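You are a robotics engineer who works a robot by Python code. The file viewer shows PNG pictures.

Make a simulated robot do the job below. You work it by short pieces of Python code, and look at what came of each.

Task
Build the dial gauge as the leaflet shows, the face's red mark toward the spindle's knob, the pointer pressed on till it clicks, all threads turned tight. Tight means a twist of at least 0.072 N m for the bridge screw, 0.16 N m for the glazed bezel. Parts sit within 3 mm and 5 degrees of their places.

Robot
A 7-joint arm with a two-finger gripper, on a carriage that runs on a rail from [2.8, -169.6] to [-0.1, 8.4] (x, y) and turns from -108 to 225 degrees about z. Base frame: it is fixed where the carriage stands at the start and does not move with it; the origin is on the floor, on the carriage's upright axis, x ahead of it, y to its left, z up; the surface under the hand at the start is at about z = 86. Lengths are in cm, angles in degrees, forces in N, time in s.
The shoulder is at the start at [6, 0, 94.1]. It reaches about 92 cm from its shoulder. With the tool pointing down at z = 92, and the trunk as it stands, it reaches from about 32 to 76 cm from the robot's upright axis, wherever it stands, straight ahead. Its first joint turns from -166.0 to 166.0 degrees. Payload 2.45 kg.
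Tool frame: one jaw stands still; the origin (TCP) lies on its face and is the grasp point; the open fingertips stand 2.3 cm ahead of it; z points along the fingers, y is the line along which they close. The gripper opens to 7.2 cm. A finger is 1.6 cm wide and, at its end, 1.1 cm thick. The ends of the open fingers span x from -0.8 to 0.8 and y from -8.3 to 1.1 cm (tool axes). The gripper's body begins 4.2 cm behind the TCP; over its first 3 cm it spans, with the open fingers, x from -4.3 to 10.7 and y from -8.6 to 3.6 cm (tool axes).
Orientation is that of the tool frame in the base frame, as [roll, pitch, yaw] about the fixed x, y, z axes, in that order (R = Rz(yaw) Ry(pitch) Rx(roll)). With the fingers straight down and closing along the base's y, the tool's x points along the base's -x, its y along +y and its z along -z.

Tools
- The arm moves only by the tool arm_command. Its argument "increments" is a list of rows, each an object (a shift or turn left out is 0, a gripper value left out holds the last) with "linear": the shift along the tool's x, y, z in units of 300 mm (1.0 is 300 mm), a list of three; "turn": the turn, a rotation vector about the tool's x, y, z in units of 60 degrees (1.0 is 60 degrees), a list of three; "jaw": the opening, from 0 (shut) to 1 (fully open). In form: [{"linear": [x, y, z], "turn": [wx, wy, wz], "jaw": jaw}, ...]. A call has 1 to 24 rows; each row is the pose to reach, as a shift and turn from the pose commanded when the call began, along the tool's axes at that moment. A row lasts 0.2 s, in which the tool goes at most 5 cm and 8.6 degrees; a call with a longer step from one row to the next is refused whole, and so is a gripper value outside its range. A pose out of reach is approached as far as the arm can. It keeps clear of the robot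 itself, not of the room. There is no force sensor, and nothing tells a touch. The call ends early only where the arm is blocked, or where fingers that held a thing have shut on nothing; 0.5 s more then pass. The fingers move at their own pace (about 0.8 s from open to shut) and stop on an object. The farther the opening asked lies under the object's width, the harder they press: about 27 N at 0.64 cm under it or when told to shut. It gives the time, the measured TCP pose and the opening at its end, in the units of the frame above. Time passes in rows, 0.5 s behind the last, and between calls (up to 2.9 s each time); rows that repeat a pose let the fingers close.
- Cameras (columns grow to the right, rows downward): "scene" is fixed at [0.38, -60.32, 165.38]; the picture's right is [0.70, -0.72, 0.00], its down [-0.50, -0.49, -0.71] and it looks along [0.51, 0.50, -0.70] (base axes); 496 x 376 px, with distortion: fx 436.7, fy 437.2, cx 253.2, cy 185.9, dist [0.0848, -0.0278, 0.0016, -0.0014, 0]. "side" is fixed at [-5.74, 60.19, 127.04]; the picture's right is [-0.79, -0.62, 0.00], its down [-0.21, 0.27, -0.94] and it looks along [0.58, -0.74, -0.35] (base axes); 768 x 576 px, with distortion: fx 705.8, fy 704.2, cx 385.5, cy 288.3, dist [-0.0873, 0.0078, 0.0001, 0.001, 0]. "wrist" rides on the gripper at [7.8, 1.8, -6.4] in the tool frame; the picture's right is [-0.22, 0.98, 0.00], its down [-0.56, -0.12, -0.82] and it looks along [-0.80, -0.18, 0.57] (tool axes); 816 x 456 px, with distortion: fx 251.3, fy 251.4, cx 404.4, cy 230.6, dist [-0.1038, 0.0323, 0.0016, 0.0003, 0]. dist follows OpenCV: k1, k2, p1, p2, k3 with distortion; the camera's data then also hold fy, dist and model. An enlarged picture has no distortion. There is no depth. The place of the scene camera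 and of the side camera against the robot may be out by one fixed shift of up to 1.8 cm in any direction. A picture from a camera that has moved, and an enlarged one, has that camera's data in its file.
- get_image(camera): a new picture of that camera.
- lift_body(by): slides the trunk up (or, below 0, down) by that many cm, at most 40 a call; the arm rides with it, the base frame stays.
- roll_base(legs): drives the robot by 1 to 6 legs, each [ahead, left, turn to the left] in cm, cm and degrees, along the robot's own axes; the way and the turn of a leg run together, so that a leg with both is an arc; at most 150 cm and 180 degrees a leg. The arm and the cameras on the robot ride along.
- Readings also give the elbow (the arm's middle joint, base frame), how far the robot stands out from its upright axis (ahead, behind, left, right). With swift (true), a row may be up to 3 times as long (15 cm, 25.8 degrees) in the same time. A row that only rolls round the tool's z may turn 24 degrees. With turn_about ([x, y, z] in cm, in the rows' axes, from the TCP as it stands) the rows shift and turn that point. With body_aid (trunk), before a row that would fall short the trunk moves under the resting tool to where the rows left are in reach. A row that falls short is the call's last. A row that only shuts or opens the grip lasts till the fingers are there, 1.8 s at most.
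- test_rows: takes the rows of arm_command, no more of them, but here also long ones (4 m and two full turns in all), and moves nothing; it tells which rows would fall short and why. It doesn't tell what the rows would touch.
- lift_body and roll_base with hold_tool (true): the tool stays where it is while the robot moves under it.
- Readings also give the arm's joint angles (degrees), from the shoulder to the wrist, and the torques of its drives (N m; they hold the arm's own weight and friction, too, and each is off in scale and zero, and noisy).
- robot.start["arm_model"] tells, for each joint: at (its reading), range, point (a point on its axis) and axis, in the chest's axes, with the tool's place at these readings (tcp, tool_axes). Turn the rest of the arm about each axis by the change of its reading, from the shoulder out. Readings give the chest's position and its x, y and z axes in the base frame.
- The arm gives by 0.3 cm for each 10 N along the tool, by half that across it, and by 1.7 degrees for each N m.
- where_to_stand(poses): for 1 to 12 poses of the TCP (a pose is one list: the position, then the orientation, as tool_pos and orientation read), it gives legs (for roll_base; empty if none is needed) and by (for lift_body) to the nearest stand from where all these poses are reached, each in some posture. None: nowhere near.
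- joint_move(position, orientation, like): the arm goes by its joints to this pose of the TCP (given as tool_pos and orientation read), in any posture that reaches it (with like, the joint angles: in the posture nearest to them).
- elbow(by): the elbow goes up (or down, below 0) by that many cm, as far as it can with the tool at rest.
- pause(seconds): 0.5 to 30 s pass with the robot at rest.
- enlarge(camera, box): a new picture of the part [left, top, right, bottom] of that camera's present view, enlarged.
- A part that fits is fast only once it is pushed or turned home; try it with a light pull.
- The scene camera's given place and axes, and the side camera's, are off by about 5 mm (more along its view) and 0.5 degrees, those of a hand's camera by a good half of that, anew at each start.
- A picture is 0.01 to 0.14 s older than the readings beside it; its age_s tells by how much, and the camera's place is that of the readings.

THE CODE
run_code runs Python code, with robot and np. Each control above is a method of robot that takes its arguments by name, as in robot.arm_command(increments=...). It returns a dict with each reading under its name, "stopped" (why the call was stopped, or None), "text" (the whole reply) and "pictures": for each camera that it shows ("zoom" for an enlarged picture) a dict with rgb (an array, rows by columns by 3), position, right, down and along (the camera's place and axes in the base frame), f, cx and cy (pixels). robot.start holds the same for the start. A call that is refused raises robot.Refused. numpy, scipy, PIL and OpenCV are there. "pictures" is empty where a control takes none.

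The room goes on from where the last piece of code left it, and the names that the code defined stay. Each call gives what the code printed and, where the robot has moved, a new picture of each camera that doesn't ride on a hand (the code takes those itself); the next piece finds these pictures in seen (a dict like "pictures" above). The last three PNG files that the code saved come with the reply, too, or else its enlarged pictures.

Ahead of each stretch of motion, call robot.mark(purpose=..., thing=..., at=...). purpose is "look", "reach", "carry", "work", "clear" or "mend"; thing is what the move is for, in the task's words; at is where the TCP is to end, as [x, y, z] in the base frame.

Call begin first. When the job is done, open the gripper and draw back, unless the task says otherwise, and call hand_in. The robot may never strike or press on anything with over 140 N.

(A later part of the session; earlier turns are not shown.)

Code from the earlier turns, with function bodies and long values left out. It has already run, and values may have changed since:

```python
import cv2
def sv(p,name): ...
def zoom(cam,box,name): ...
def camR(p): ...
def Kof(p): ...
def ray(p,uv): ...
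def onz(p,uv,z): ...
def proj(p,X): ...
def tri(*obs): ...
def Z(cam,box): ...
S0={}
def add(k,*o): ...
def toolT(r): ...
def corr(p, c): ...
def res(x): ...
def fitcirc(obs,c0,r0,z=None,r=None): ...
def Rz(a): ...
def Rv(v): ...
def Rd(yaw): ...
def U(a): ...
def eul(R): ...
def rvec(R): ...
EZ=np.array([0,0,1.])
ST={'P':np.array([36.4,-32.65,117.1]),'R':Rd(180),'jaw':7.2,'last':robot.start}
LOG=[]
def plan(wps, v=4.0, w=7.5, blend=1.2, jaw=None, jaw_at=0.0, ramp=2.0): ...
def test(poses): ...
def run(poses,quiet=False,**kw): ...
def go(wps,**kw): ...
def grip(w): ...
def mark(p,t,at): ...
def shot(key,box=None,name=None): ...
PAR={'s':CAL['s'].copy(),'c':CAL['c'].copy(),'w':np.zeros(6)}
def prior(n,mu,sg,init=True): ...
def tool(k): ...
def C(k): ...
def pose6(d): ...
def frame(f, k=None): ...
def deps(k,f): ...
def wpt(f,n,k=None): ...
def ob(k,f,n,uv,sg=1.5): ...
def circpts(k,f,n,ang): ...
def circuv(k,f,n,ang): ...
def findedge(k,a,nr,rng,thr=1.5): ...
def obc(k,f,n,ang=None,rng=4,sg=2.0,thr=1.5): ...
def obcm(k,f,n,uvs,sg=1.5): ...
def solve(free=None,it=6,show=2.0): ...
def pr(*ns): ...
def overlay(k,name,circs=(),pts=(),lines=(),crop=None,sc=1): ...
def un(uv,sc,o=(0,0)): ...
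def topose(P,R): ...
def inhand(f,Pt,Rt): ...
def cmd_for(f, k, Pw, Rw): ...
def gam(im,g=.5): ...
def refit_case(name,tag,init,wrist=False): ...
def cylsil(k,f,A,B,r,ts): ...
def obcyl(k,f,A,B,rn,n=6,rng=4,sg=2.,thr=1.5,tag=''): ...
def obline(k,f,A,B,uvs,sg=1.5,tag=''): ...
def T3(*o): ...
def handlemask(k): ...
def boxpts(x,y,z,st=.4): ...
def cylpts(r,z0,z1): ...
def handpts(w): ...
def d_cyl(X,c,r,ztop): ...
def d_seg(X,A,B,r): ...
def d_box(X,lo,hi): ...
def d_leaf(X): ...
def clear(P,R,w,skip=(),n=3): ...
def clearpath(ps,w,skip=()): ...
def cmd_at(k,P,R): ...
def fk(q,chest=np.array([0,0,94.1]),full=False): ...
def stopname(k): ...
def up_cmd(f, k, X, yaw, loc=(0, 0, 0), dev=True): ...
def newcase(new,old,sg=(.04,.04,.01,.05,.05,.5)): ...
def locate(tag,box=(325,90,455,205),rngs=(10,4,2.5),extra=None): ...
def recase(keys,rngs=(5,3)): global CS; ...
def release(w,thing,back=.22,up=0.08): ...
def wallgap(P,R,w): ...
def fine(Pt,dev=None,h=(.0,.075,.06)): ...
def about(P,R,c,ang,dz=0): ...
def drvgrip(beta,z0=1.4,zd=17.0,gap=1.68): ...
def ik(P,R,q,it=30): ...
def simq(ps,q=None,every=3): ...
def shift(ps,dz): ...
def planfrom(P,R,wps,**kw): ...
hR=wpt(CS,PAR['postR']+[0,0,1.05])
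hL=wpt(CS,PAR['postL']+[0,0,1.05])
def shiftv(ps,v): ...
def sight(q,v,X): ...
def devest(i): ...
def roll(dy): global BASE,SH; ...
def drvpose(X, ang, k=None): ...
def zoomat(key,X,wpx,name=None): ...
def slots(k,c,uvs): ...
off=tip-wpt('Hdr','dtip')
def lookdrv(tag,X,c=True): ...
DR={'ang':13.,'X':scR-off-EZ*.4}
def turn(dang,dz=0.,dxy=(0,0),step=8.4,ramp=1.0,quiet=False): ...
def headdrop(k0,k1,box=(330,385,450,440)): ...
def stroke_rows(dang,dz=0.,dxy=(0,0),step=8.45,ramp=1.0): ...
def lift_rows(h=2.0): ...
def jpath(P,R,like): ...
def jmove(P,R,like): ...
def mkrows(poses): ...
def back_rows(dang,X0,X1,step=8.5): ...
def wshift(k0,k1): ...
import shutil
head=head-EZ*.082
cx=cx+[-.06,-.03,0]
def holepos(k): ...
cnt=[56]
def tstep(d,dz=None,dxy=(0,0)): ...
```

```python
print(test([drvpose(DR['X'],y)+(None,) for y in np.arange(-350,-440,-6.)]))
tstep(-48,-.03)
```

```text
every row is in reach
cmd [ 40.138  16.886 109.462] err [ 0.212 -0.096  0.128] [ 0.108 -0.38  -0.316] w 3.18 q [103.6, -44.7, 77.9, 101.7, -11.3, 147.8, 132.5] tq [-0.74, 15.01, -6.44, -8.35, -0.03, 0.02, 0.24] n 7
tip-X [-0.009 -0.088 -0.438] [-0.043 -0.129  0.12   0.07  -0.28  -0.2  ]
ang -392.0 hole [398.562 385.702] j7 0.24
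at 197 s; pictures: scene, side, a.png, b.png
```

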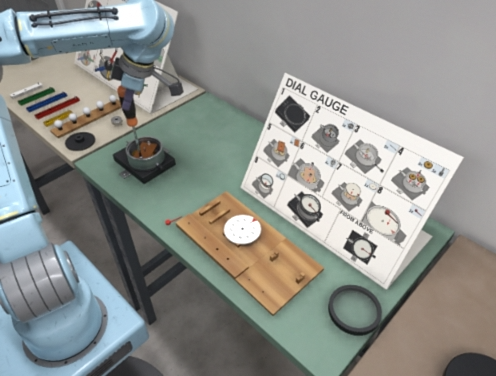

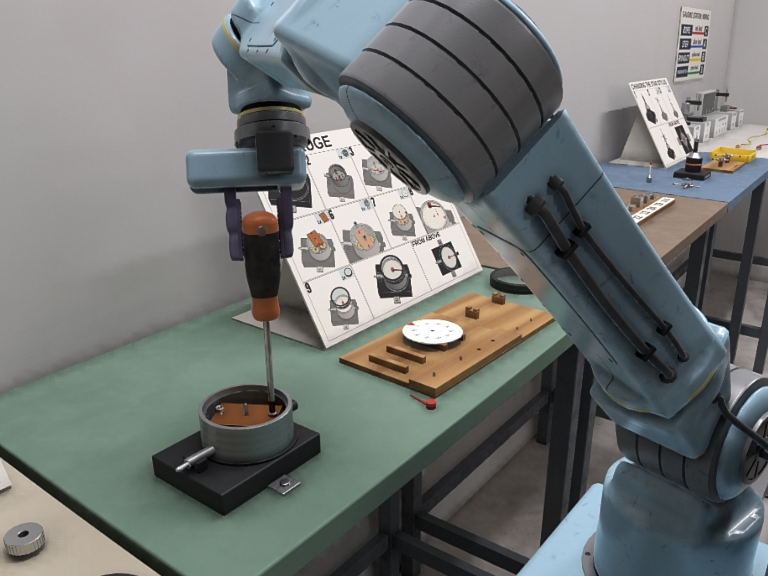

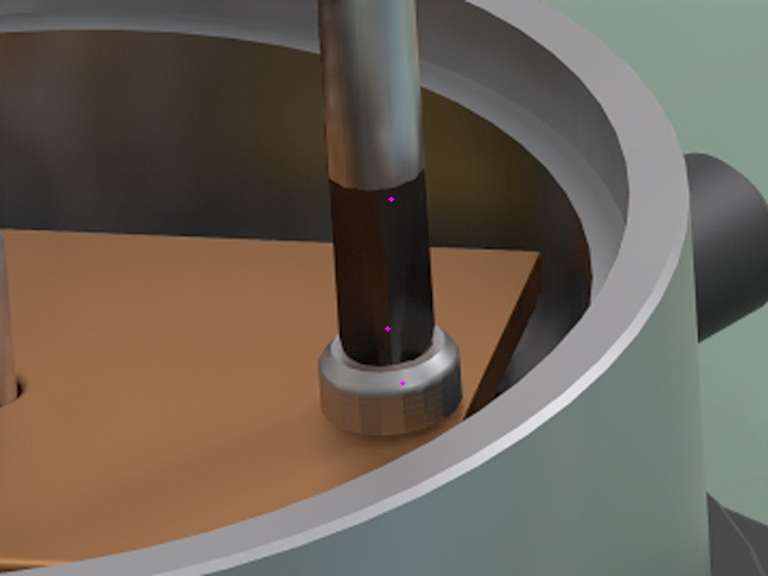

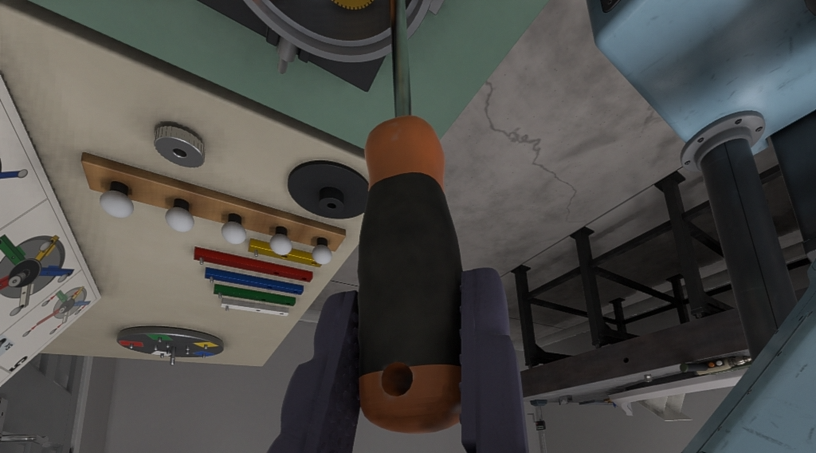

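```python
head=head-EZ*.092
ps=lift_rows(1.6); DR['ang']+=1
run(ps+back_rows(360,DR['X']+EZ*1.6,head-off+cx+[.03,.05,.5]))
def lookfree(tag):
    lookdrv(tag,head); zoomat('c'+tag+'h',wpt('Hdr',(0,0,7)),80); shot('w'+tag,[300,0,440,290]); overlay('c'+tag+'h','c.png',[('Hdr','dr1')],lines=[('Hdr',(0,0,0),(0,0,10))],sc=1.6)
lookfree('61')
```

```text
cmd [ 41.769  19.789 111.062] err [ 0.071  0.091 -0.062] [-0.164 -0.468 -0.237] w 3.18 q [92.0, -12.8, 121.8, 99.9, -38.6, 86.5, 67.2] tq [-1.18, 10.29, -0.8, -13.52, -0.44, -0.11, 0.17] n 24
cmd [ 40.095  16.825 110.405] err [ 0.115  0.075 -0.025] [-0.16  -0.274 -0.497] w 3.18 q [40.5, 47.8, 105.4, 100.5, -56.7, 104.5, -104.2] tq [-0.61, -18.92, 13.65, -9.93, 0.28, -0.23, 0.18] n 24
tip-X [-0.203 -0.037  0.443] [-0.139  0.018 -0.028 -0.068 -0.188 -0.276]
at 207 s; pictures: scene, side, a.png, b.png, c.png
```

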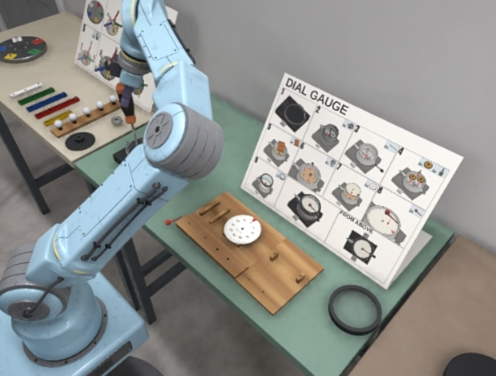

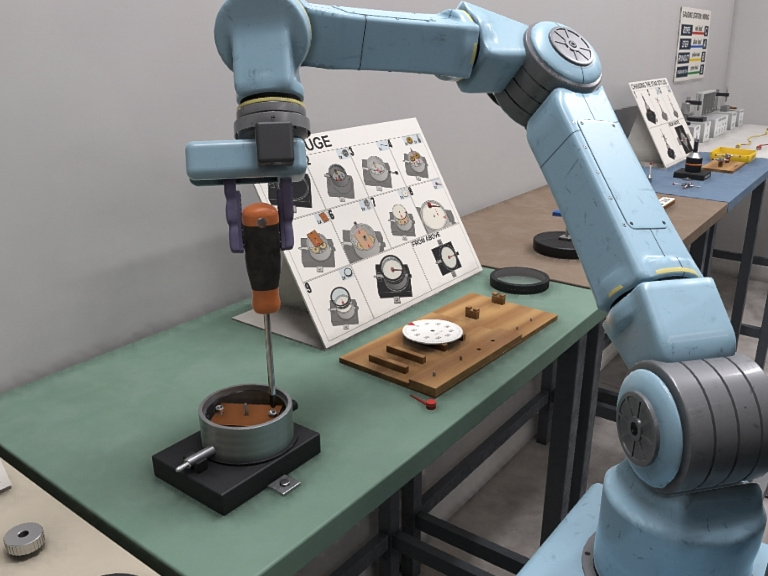

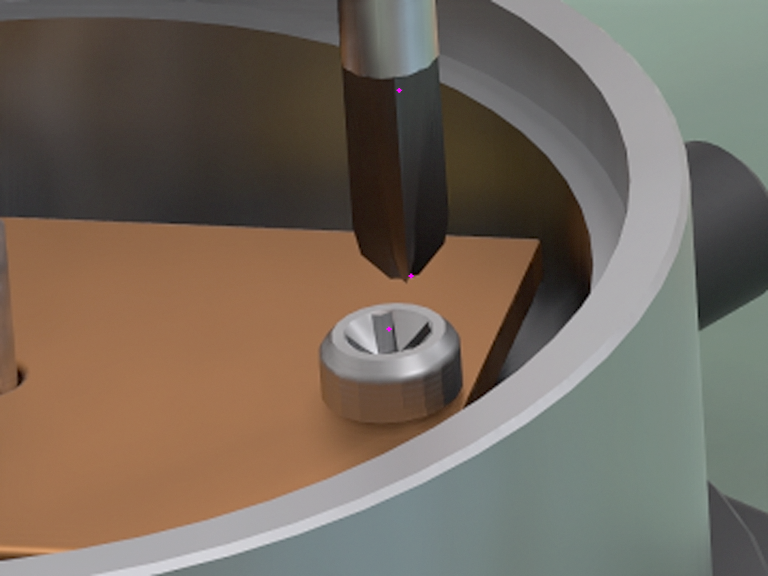

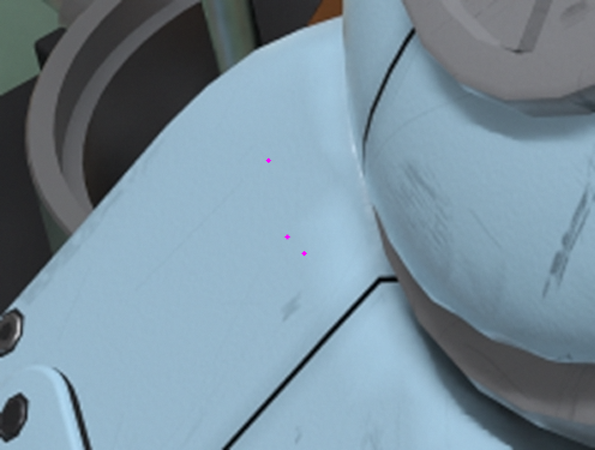

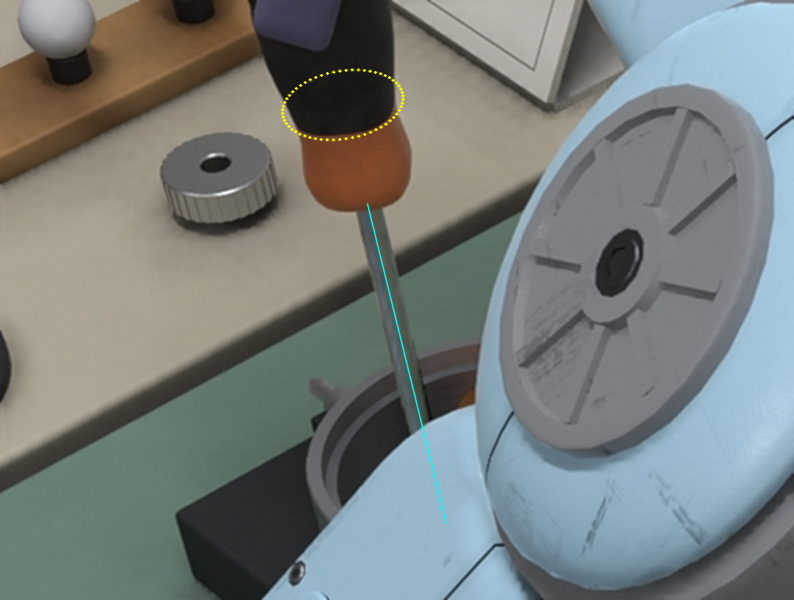

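```python
def fittip(tag,uv,zr=(3.5,9),cuv=None):
    n='dl'+tag; prior(n,topose(*frame('Hdr','s'+tag)),[.3,.3,.15,.7,.7,.01])
    ob('s'+tag+'z',n,'dtip',uv,3)
    if cuv is not None: ob('c'+tag+'z',n,'dtip',cuv,2)
    for rng in(6,4,3):
        obcyl('s'+tag,n,(0,0,3),(0,0,8.5),'rdr',10,rng); obcyl('c'+tag+'h',n,(0,0,zr[0]),(0,0,zr[1]),'rdr',12,rng*.8,1.); solve([n],show=3)
    pr(n); overlay('c'+tag+'h','c.png',lines=[(n,(0,0,0),(0,0,10))],sc=2,crop=(170,100,330,350)); return PAR[n][:3].copy()
t=fittip('61',(403,277)); head=onz(C('s61z'),(390,329),91.505); print(t-head,head)
```

```text
dl61 [ 40.599  18.512  91.99    0.105   0.14  -31.276] +- [0.027 0.027 0.029 0.246 0.23  0.01 ]
[-0.222  0.062  0.485] [40.822 18.45  91.505]
at 207 s; pictures: c.png
```

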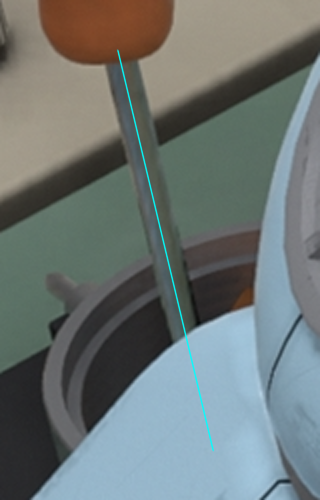

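```python
def engage(t,press=.42):
    DR['X']=wpt('Hdr','dtip')+(head-t)*[1.1,1.1,1]-EZ*press
    return [drvpose(DR['X']+EZ*z,DR['ang'])+(None,) for z in(.75,.55,.33,.13,0)]
run(engage(t)); lookdrv('62',head,c=False); shutil.copy('a.png','c.png'); cnt[0]=62
```

```text
cmd [ 40.34   16.757 109.5  ] err [ 0.17  -0.067  0.05 ] [ 0.04  -0.183 -0.537] w 3.18 q [40.4, 48.4, 104.7, 101.2, -56.8, 103.4, -103.8] tq [-1.3, -17.88, 12.3, -8.58, 0.07, -0.34, 0.21] n 5
tip-X [ 0.072 -0.123 -0.373] [-0.101 -0.023  0.06  -0.001 -0.126 -0.328]
at 208 s; pictures: scene, side, a.png, c.png
```

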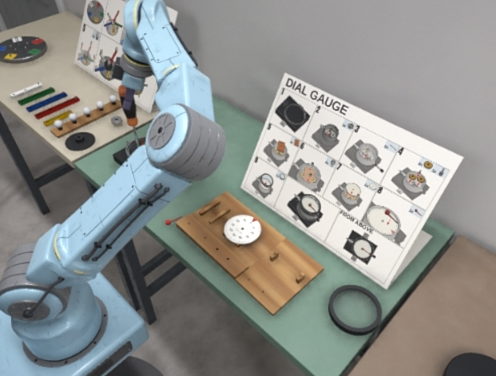

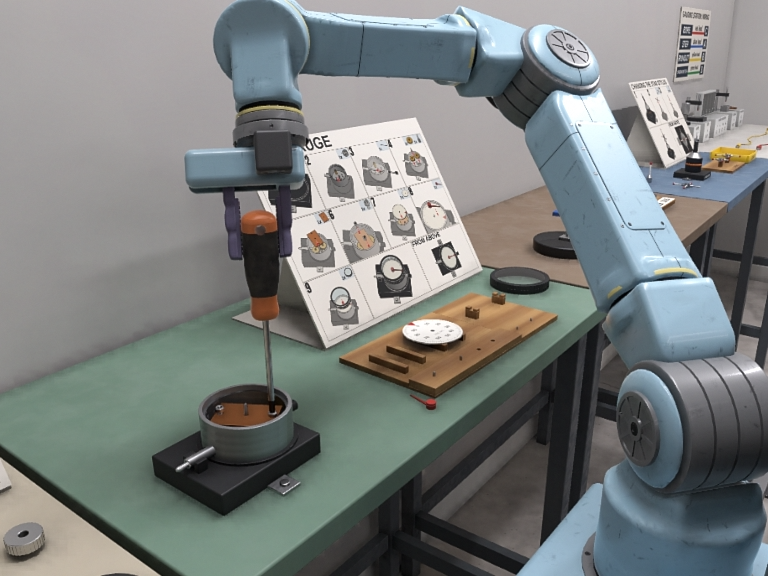

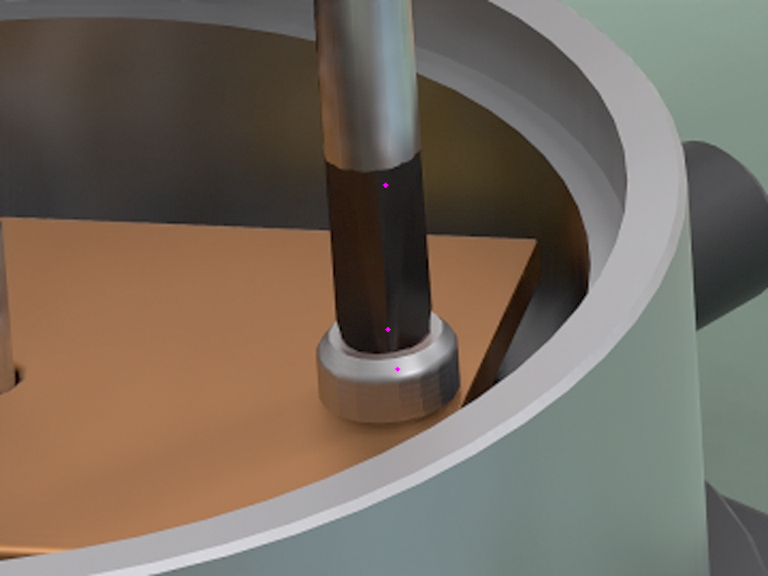

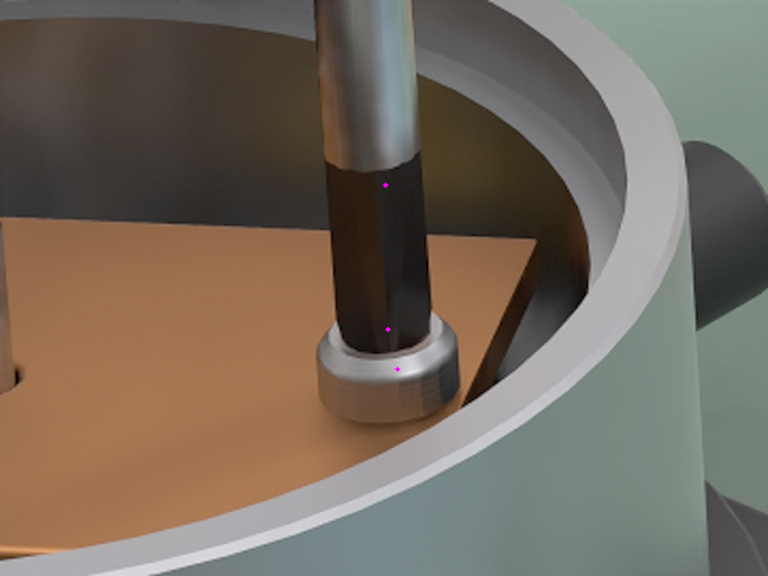

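```python
tstep(-80,-.05,(-.08,.12))
```

```text
cmd [ 39.187  18.793 109.45 ] err [0.123 0.117 0.03 ] [ 0.03  -0.512 -0.557] w 3.15 q [63.6, 25.9, 111.6, 116.7, -40.4, 59.7, -18.3] tq [-0.39, -7.17, 7.23, -11.12, -0.33, -0.3, 0.2] n 11
tip-X [ 0.047  0.149 -0.424] [-0.118  0.111  0.049  0.073 -0.383 -0.302]
ang -111.0 hole [399.806 386.487] j7 0.2
at 211 s; pictures: scene, side, a.png, b.png
```

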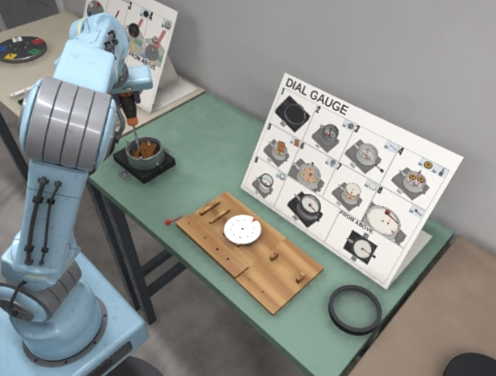

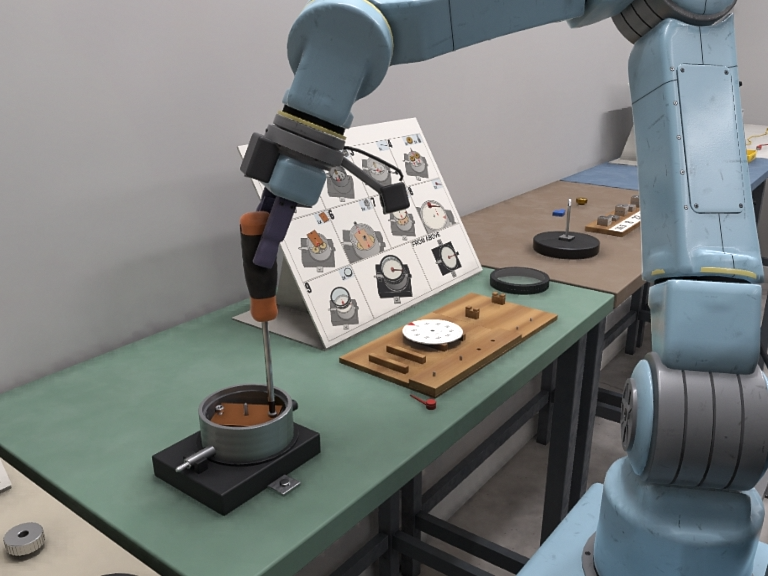

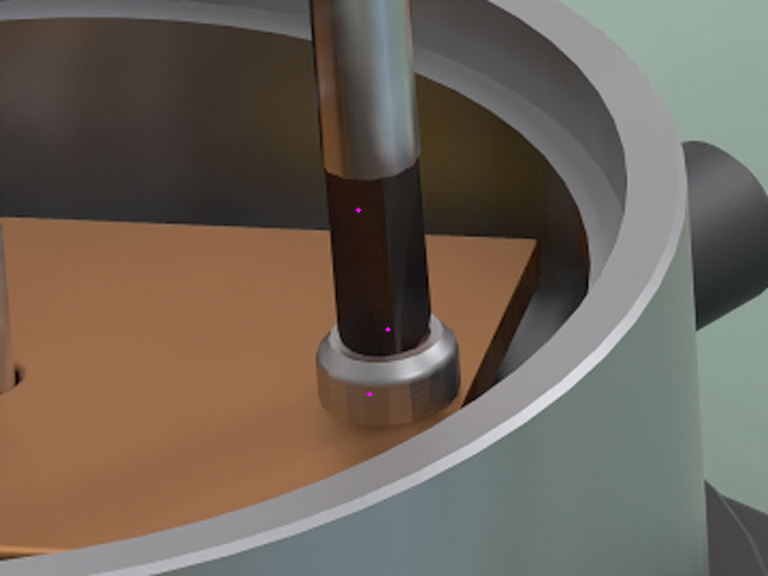

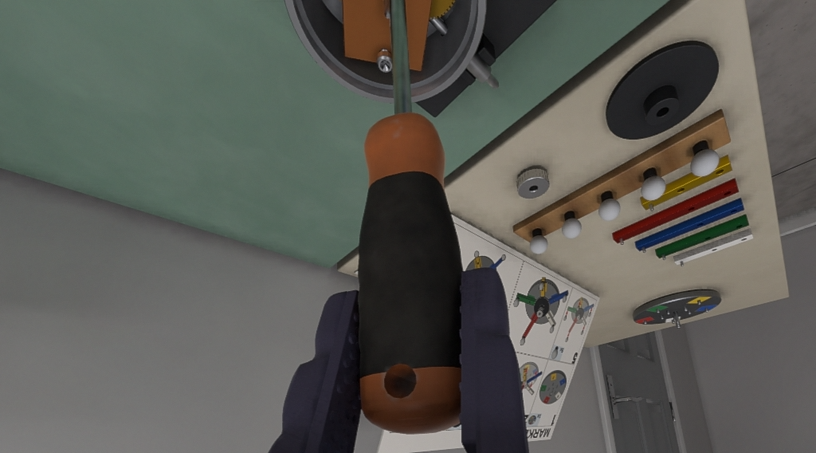

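```python
tstep(-75,-.1,(-.02,-.05))
```

```text
cmd [ 40.719  20.128 109.35 ] err [0.111 0.072 0.07 ] [-0.073 -0.383 -0.258] w 3.15 q [81.1, -1.1, 119.2, 111.5, -40.0, 65.2, 47.1] tq [-1.38, 4.92, 1.39, -11.28, -0.26, -0.19, 0.19] n 10
tip-X [ 0.001 -0.04  -0.523] [-0.109  0.012  0.058 -0.08  -0.287 -0.196]
ang -186.0 hole [403.258 386.886] j7 0.19
at 213 s; pictures: scene, side, a.png, b.png
```

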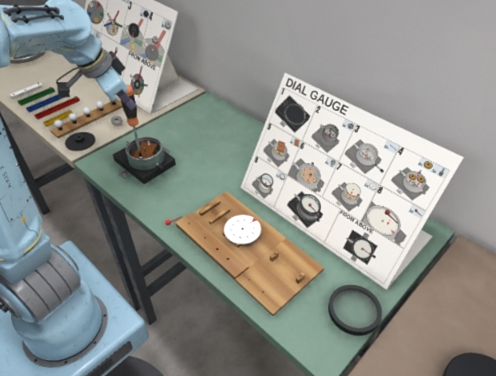

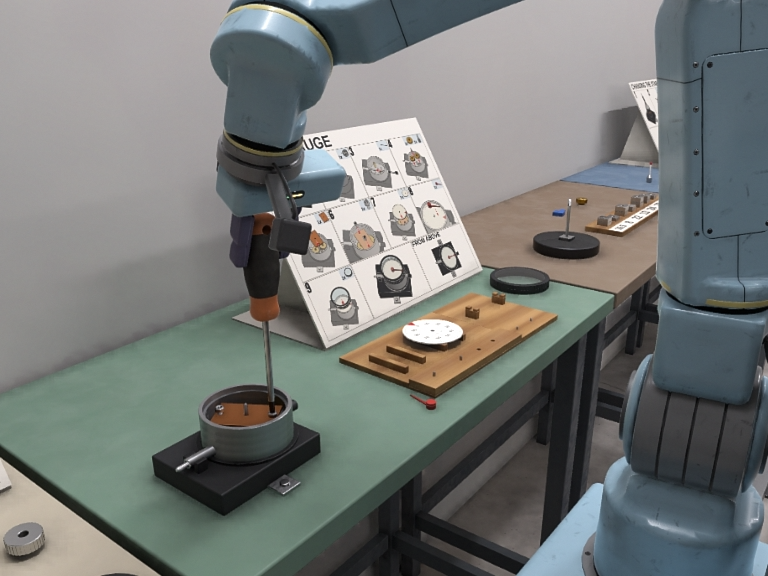

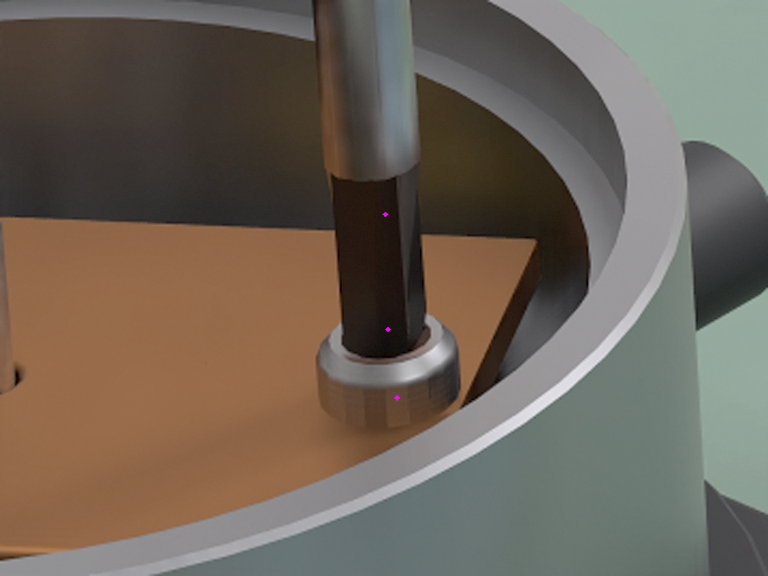

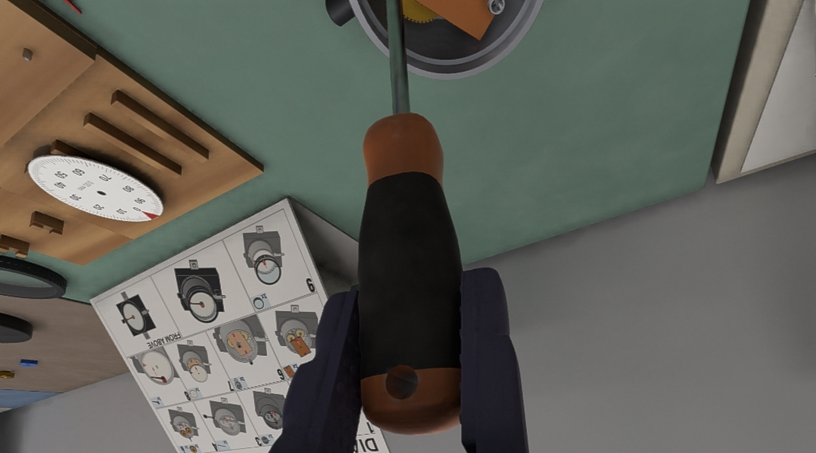

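```python
print(DR, head, off, cx, hR, hL, cnt)
print(ST['P'],eul(ST['R']),ST['jaw'])
```

```text
{'ang': -186.0, 'X': array([40.845, 18.425, 90.921])} [40.822 18.45  91.505] [ 0.022 -0.065  0.029] [-0.14  -0.145  0.   ] [40.85  18.467 91.791] [45.335 21.431 91.782] [64]
[ 40.719  20.128 109.35 ] [-179.963   23.412  164.372] 3.03
at 213 s; pictures: none, as the robot has not moved
```

```python
print(ST['last']['text'])
lookdrv('65',head,c=True); shot('w65',None,'c.png'); cnt[0]=65
```

```text
clock: 213.3
tool_pos: [40.83, 20.2, 109.42]
orientation: [-180.0, 23.8, 164.1]
gripper_width: 3.15
joint angles: [81.1, -1.1, 119.2, 111.5, -40.0, 65.2, 47.1]
joint torques: [-1.38, 4.92, 1.39, -11.28, -0.26, -0.19, 0.19]
elbow: [8.97, 2.77, 134.79]
joints allow a turn about the tool's z of: [120.0, -220.0]
trunk travel left (down, up): [-42.4, 16.6]
robot x, y, heading: [-0.31, -0.39, 0.0]
stands out: [43.2, 22.8, 29.8, 190.7]
chest position: [0.02, -0.21, 94.14]
chest axes: [[1.0, -0.0017, 0.0002], [0.0017, 1.0, -0.0001], [-0.0002, 0.0001, 1.0]]
tip-X [ 0.001 -0.04  -0.523] [-0.109  0.012  0.058 -0.08  -0.287 -0.196]
at 213 s; pictures: a.png, b.png, c.png
```

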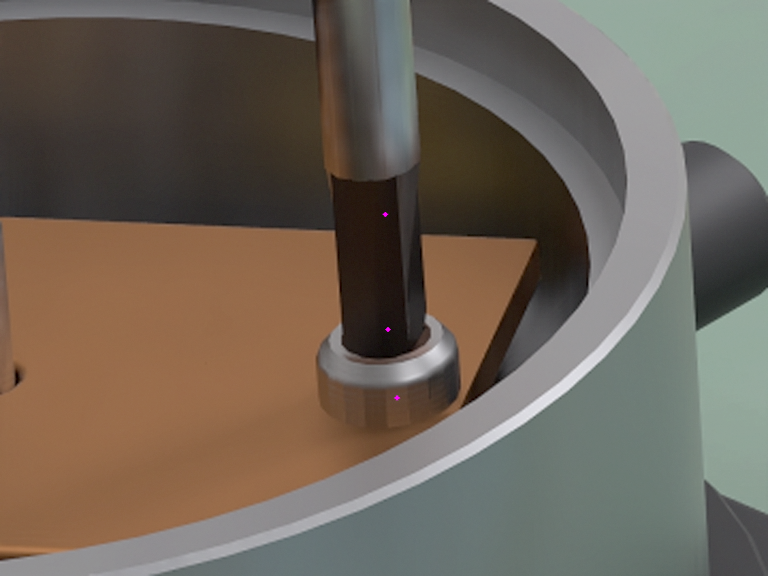

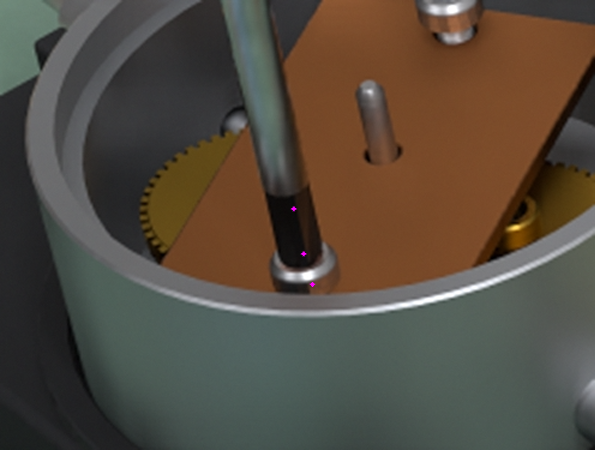

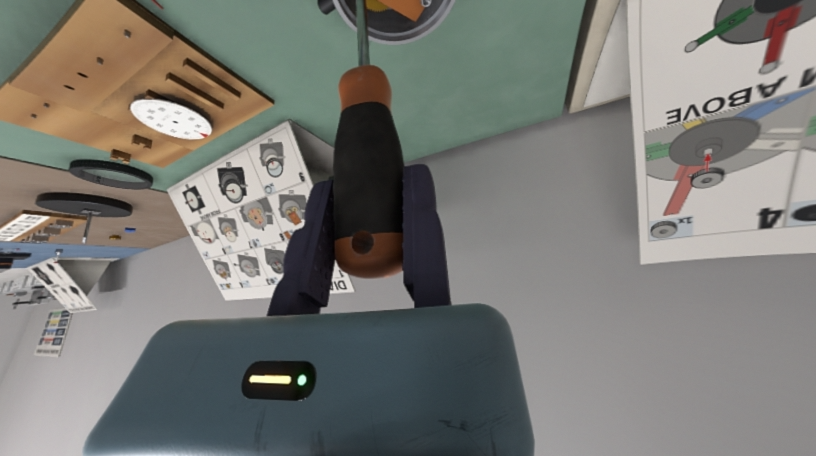

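```python
mark('work','bridge screw',drvpose(DR['X'],DR['ang']-70)[0]); tstep(-70,-.07)
```

```text
cmd [ 42.403  19.126 109.28 ] err [0.137 0.104 0.19 ] [-0.172 -0.23  -0.378] w 3.15 q [94.7, -24.0, 112.5, 95.6, -30.1, 96.8, 75.3] tq [-1.31, 13.29, -2.51, -10.7, -0.18, -0.31, 0.35] n 10
tip-X [ 0.025 -0.002 -0.506] [-0.051  0.042  0.152 -0.077 -0.174 -0.246]
ang -256.0 hole [402.682 381.955] j7 0.35
at 216 s; pictures: scene, side, a.png, b.png
```

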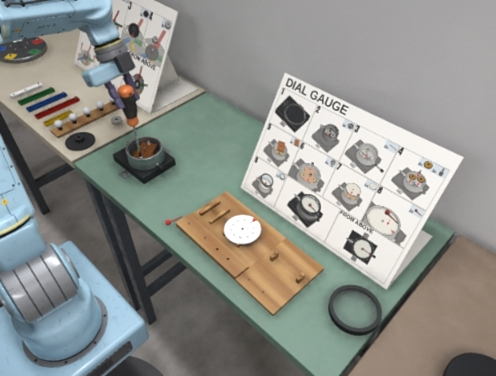

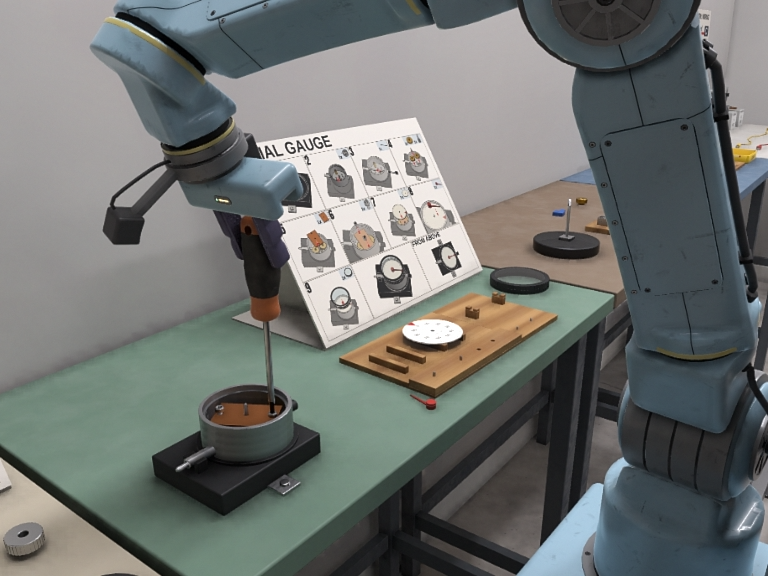

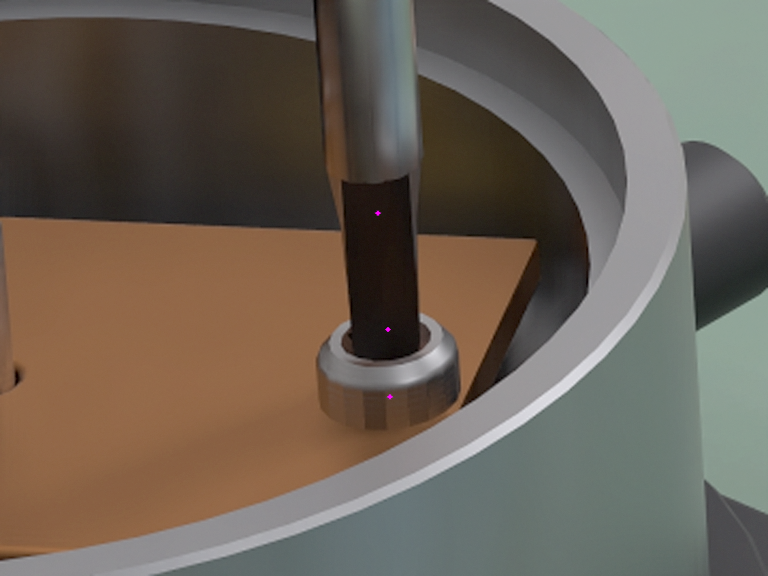

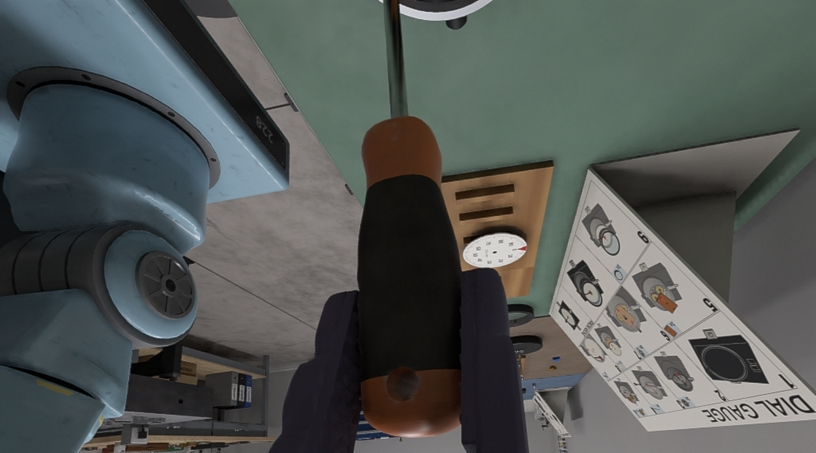

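```python
def headshift(k1,k2,box=(312,345,345,420)):
    out=[]
    for b in [(312,330,338,425),(438,330,466,410),(350,365,430,435),(480,200,560,280),(0,350,40,410)]:
        a=S0[k1]['rgb'].astype(np.float32).mean(2)[b[1]:b[3],b[0]:b[2]]; c=S0[k2]['rgb'].astype(np.float32).mean(2)
        W=np.array([[1,0,b[0]],[0,1,b[1]]],np.float32)
        try: cc,W=cv2.findTransformECC(a,c,W,cv2.MOTION_TRANSLATION,(3,60,1e-5),None,3); out.append((np.round(W[:,2]-b[:2],1),round(cc,2)))
        except Exception as e: out.append(None)
    print(out)
headshift('s65z','s66z')
mark('work','bridge screw',drvpose(DR['X'],DR['ang']-65)[0]); tstep(-65,-.06); headshift('s66z','s67z')
```

```text
[(array([0.2, 2.1]), 1.0), (array([-0.3,  1.4]), 0.99), (array([-2.2,  2.2]), 0.98), (array([-0.2,  0.1]), 1.0), (array([-0.1, -0. ]), 0.99)]
cmd [ 42.139  17.309 109.22 ] err [0.111 0.081 0.19 ] [ 0.025 -0.114 -0.158] w 3.15 q [105.2, -35.0, 102.0, 90.3, -24.4, 127.6, 99.0] tq [0.1, 17.39, -5.86, -10.69, -0.24, 0.0, 0.39] n 9
tip-X [-0.026  0.02  -0.598] [-0.082  0.036  0.118  0.033 -0.102 -0.001]
ang -321.0 hole [405.171 388.455] j7 0.39
[(array([-0.9,  1.3]), 0.99), (array([-1.2,  0.6]), 0.99), (array([-2.2,  1.2]), 0.99), (array([-0.5,  0.2]), 1.0), (array([-0.7, -0.1]), 0.99)]
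at 218 s; pictures: scene, side, a.png, b.png
```

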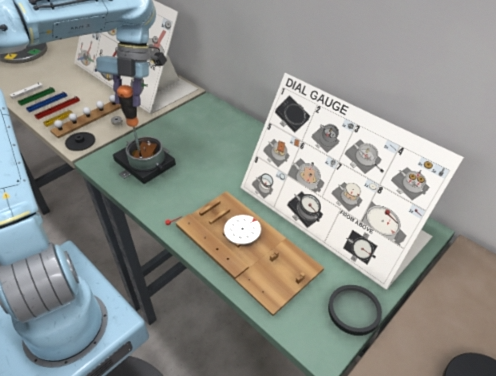

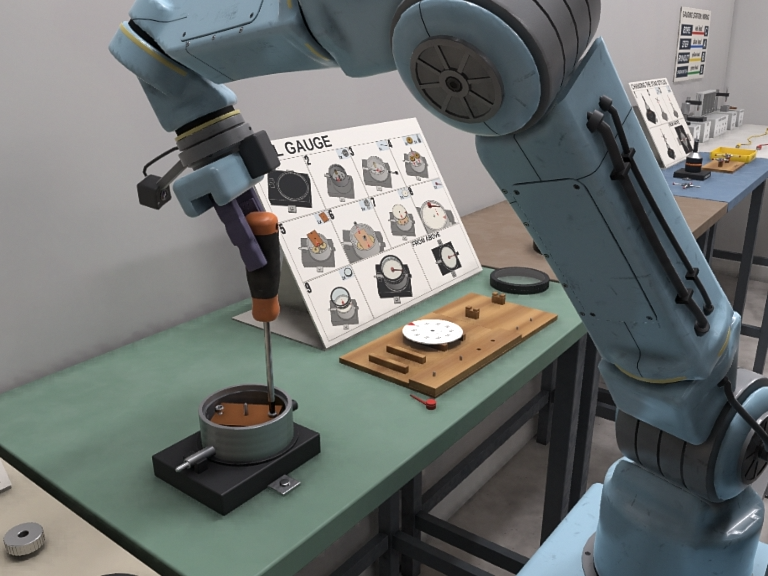

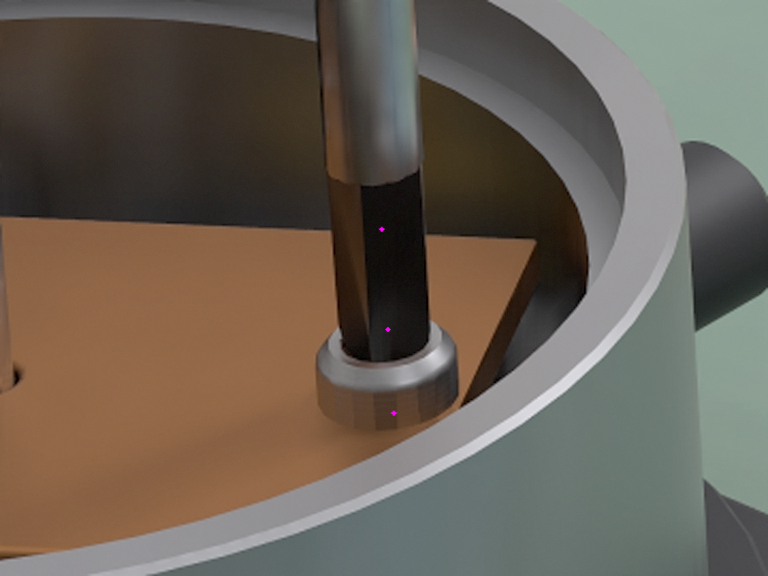

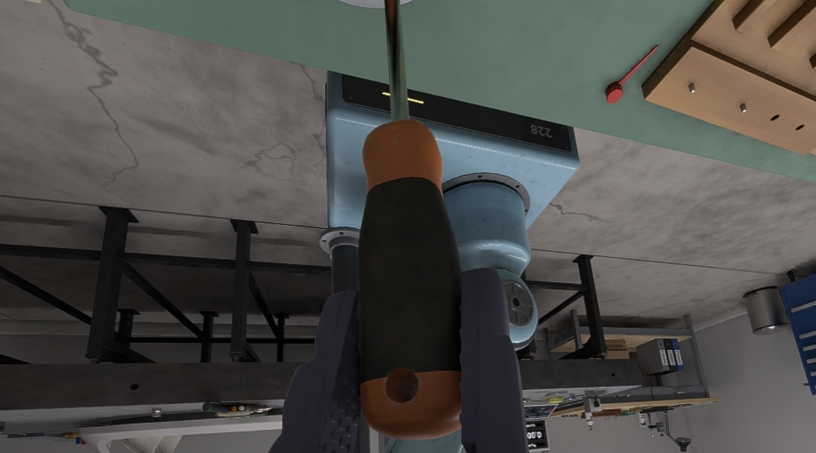

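```python
mark('work','bridge screw',drvpose(DR['X'],DR['ang']-45)[0]); tstep(-45,-.08); headshift('s67z','s68z')
```

```text
cmd [ 40.972  16.721 109.14 ] err [0.018 0.039 0.26 ] [ 0.123 -0.462  0.024] w 3.26 q [105.2, -40.4, 88.0, 96.4, -16.0, 140.8, 119.8] tq [-1.37, 15.91, -6.43, -8.71, 0.06, 0.22, 0.47] n 7
tip-X [-0.02  -0.004 -0.647] [-0.149 -0.008  0.145  0.093 -0.332  0.044]
ang -366.0 hole [395.134 388.847] j7 0.47
[(array([2.1, 2.5]), 1.0), (array([2.2, 1.9]), 1.0), (array([1.6, 2.5]), 0.99), (array([3.3, 1.9]), 1.0), (array([2.3, 1.2]), 0.99)]
at 220 s; pictures: scene, side, a.png, b.png
```

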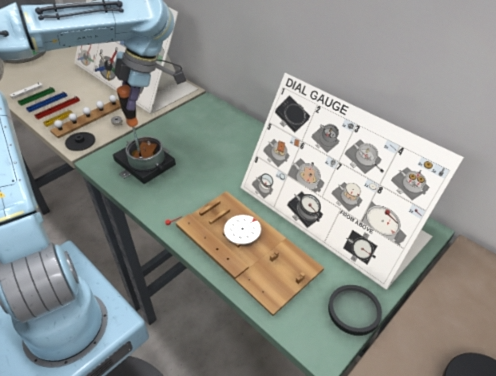

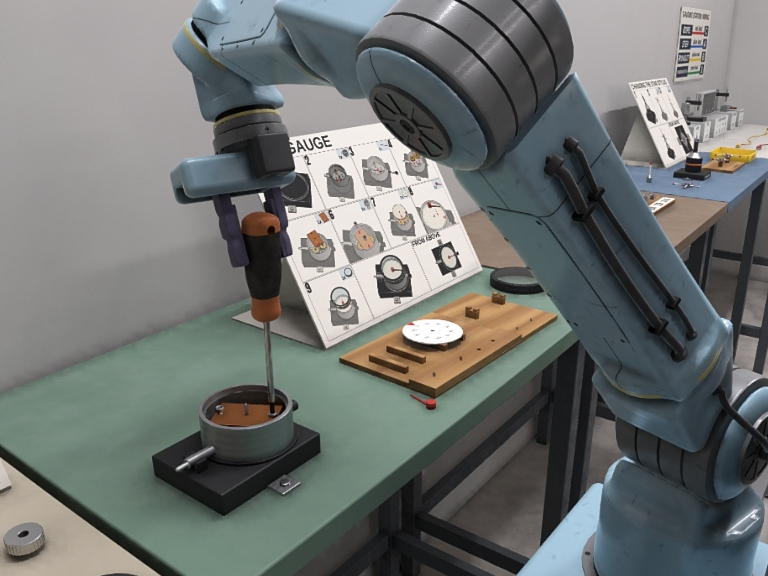

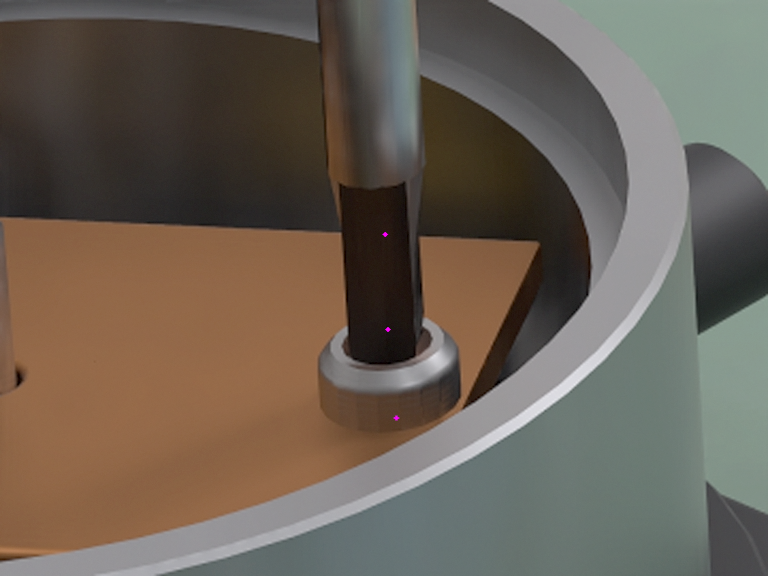

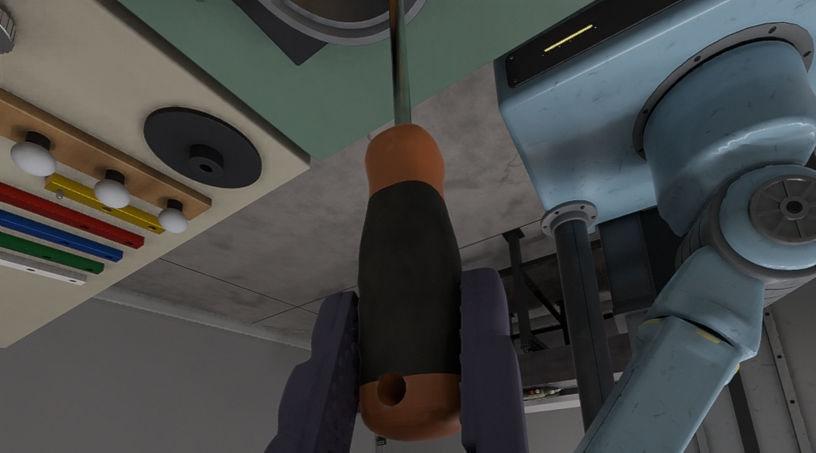

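```python
tq=[]
for i in range(8):
    r=robot.get_image(camera='scene'); 
    if i==0: print(r.keys())
    if 'joint torques' in r: tq.append(r['joint torques']); print(r.get('clock'),r['joint torques'],r['gripper_width'])
for P,R,r in LOG[-14:]: print(r['clock'],np.round(eul(R)),r['joint angles'][6],r['joint torques'],r['gripper_width'])
print(robot.start['arm_model'])
```

```text
dict_keys(['stopped', 'text', 'taken', 'pictures'])
187.3 [-180.   23. -147.] 10.8 [-0.29, -4.82, 5.45, -11.33, -0.38, -0.32, 0.15] 3.22
189.7 [-180.   23.  143.] 56.4 [-1.65, 7.25, -0.42, -11.44, -0.28, -0.04, 0.25] 3.25
191.8 [-180.   23.   78.] 76.6 [-1.27, 14.28, -4.64, -9.89, -0.22, -0.46, 0.41] 3.25
193.2 [-180.   23.   48.] 87.0 [-1.99, 15.42, -5.08, -8.8, -0.1, -0.2, 0.33] 3.25
194.9 [-180.   23.    6.] 105.0 [-1.78, 16.08, -5.96, -8.51, -0.18, -0.11, 0.31] 3.25
196.5 [-180.   23.  -42.] 132.5 [-0.74, 15.01, -6.44, -8.35, -0.03, 0.02, 0.24] 3.18
201.9 [-180.   23.  122.] 67.2 [-1.18, 10.29, -0.8, -13.52, -0.44, -0.11, 0.17] 3.18
207.2 [-180.   23.  -41.] -104.2 [-0.61, -18.92, 13.65, -9.93, 0.28, -0.23, 0.18] 3.18
208.3 [-180.   23.  -41.] -103.8 [-1.3, -17.88, 12.3, -8.58, 0.07, -0.34, 0.21] 3.18
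211.1 [-180.   23. -121.] -18.3 [-0.39, -7.17, 7.23, -11.12, -0.33, -0.3, 0.2] 3.15
213.3 [-180.   23.  164.] 47.1 [-1.38, 4.92, 1.39, -11.28, -0.26, -0.19, 0.19] 3.15
215.5 [-180.   23.   94.] 75.3 [-1.31, 13.29, -2.51, -10.7, -0.18, -0.31, 0.35] 3.15
217.7 [-180.   23.   29.] 99.0 [0.1, 17.39, -5.86, -10.69, -0.24, 0.0, 0.39] 3.15
219.6 [-180.   23.  -16.] 119.8 [-1.37, 15.91, -6.43, -8.71, 0.06, 0.22, 0.47] 3.26
{'at': [52.62, 11.9, 7.21, 80.94, -34.87, 105.62, -78.86], 'range': [[-164.0, 164.0], [-84.0, 118.0], [-147.0, 147.0], [2.0, 147.0], [-164.0, 164.0], [-164.0, 164.0], [-172.0, 172.0]], 'point': [[6.0, 0.0, -16.84], [6.0, 0.0, 0.0], [7.52, -1.99, 11.91], [13.72, -9.31, 38.93], [21.04, -16.9, 42.26], [36.48, -32.6, 41.2], [36.48, -32.6, 34.2]], 'axis': [[0.0, 0.0, -1.0], [0.7946, 0.6071, 0.0], [0.1252, -0.1639, 0.9785], [0.7137, 0.6999, 0.0259], [0.7003, -0.7123, -0.048], [0.8498, 0.167, -0.4999], [0.0003, 0.0, -1.0]], 'slides': [False, False, False, False, False, False, False], 'tcp': [36.48, -32.6, 23.04], 'tool_axes': [[-1.0, 0.0004, -0.0003], [0.0004, 1.0, 0.0], [0.0003, 0.0, -1.0]]}
at 220 s; pictures: none, as the robot has not moved
```

```python
mark('work','bridge screw',drvpose(DR['X'],DR['ang']-15)[0]); tstep(-15,-.03); headshift('s68z','s69z')
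```

```text
cmd [ 40.526  16.746 109.11 ] err [0.074 0.074 0.07 ] [-0.182 -0.603 -0.036] w 3.35 q [104.3, -43.6, 81.7, 99.5, -13.3, 145.4, 125.9] tq [-0.65, 16.32, -7.18, -8.25, 0.12, 0.45, 0.52] n 3
tip-X [ 0.029 -0.003 -0.73 ] [-0.128  0.06   0.095 -0.115 -0.417  0.029]
ang -381.0 hole [384.563 388.48 ] j7 0.52
[(array([-0.8,  3.2]), 0.99), (array([-0.7,  3.2]), 1.0), (array([-1.1,  3.4]), 0.99), (array([0.3, 3.2]), 1.0), (array([-0.4,  2.4]), 0.96)]
at 221 s; pictures: scene, side, a.png, b.png
```

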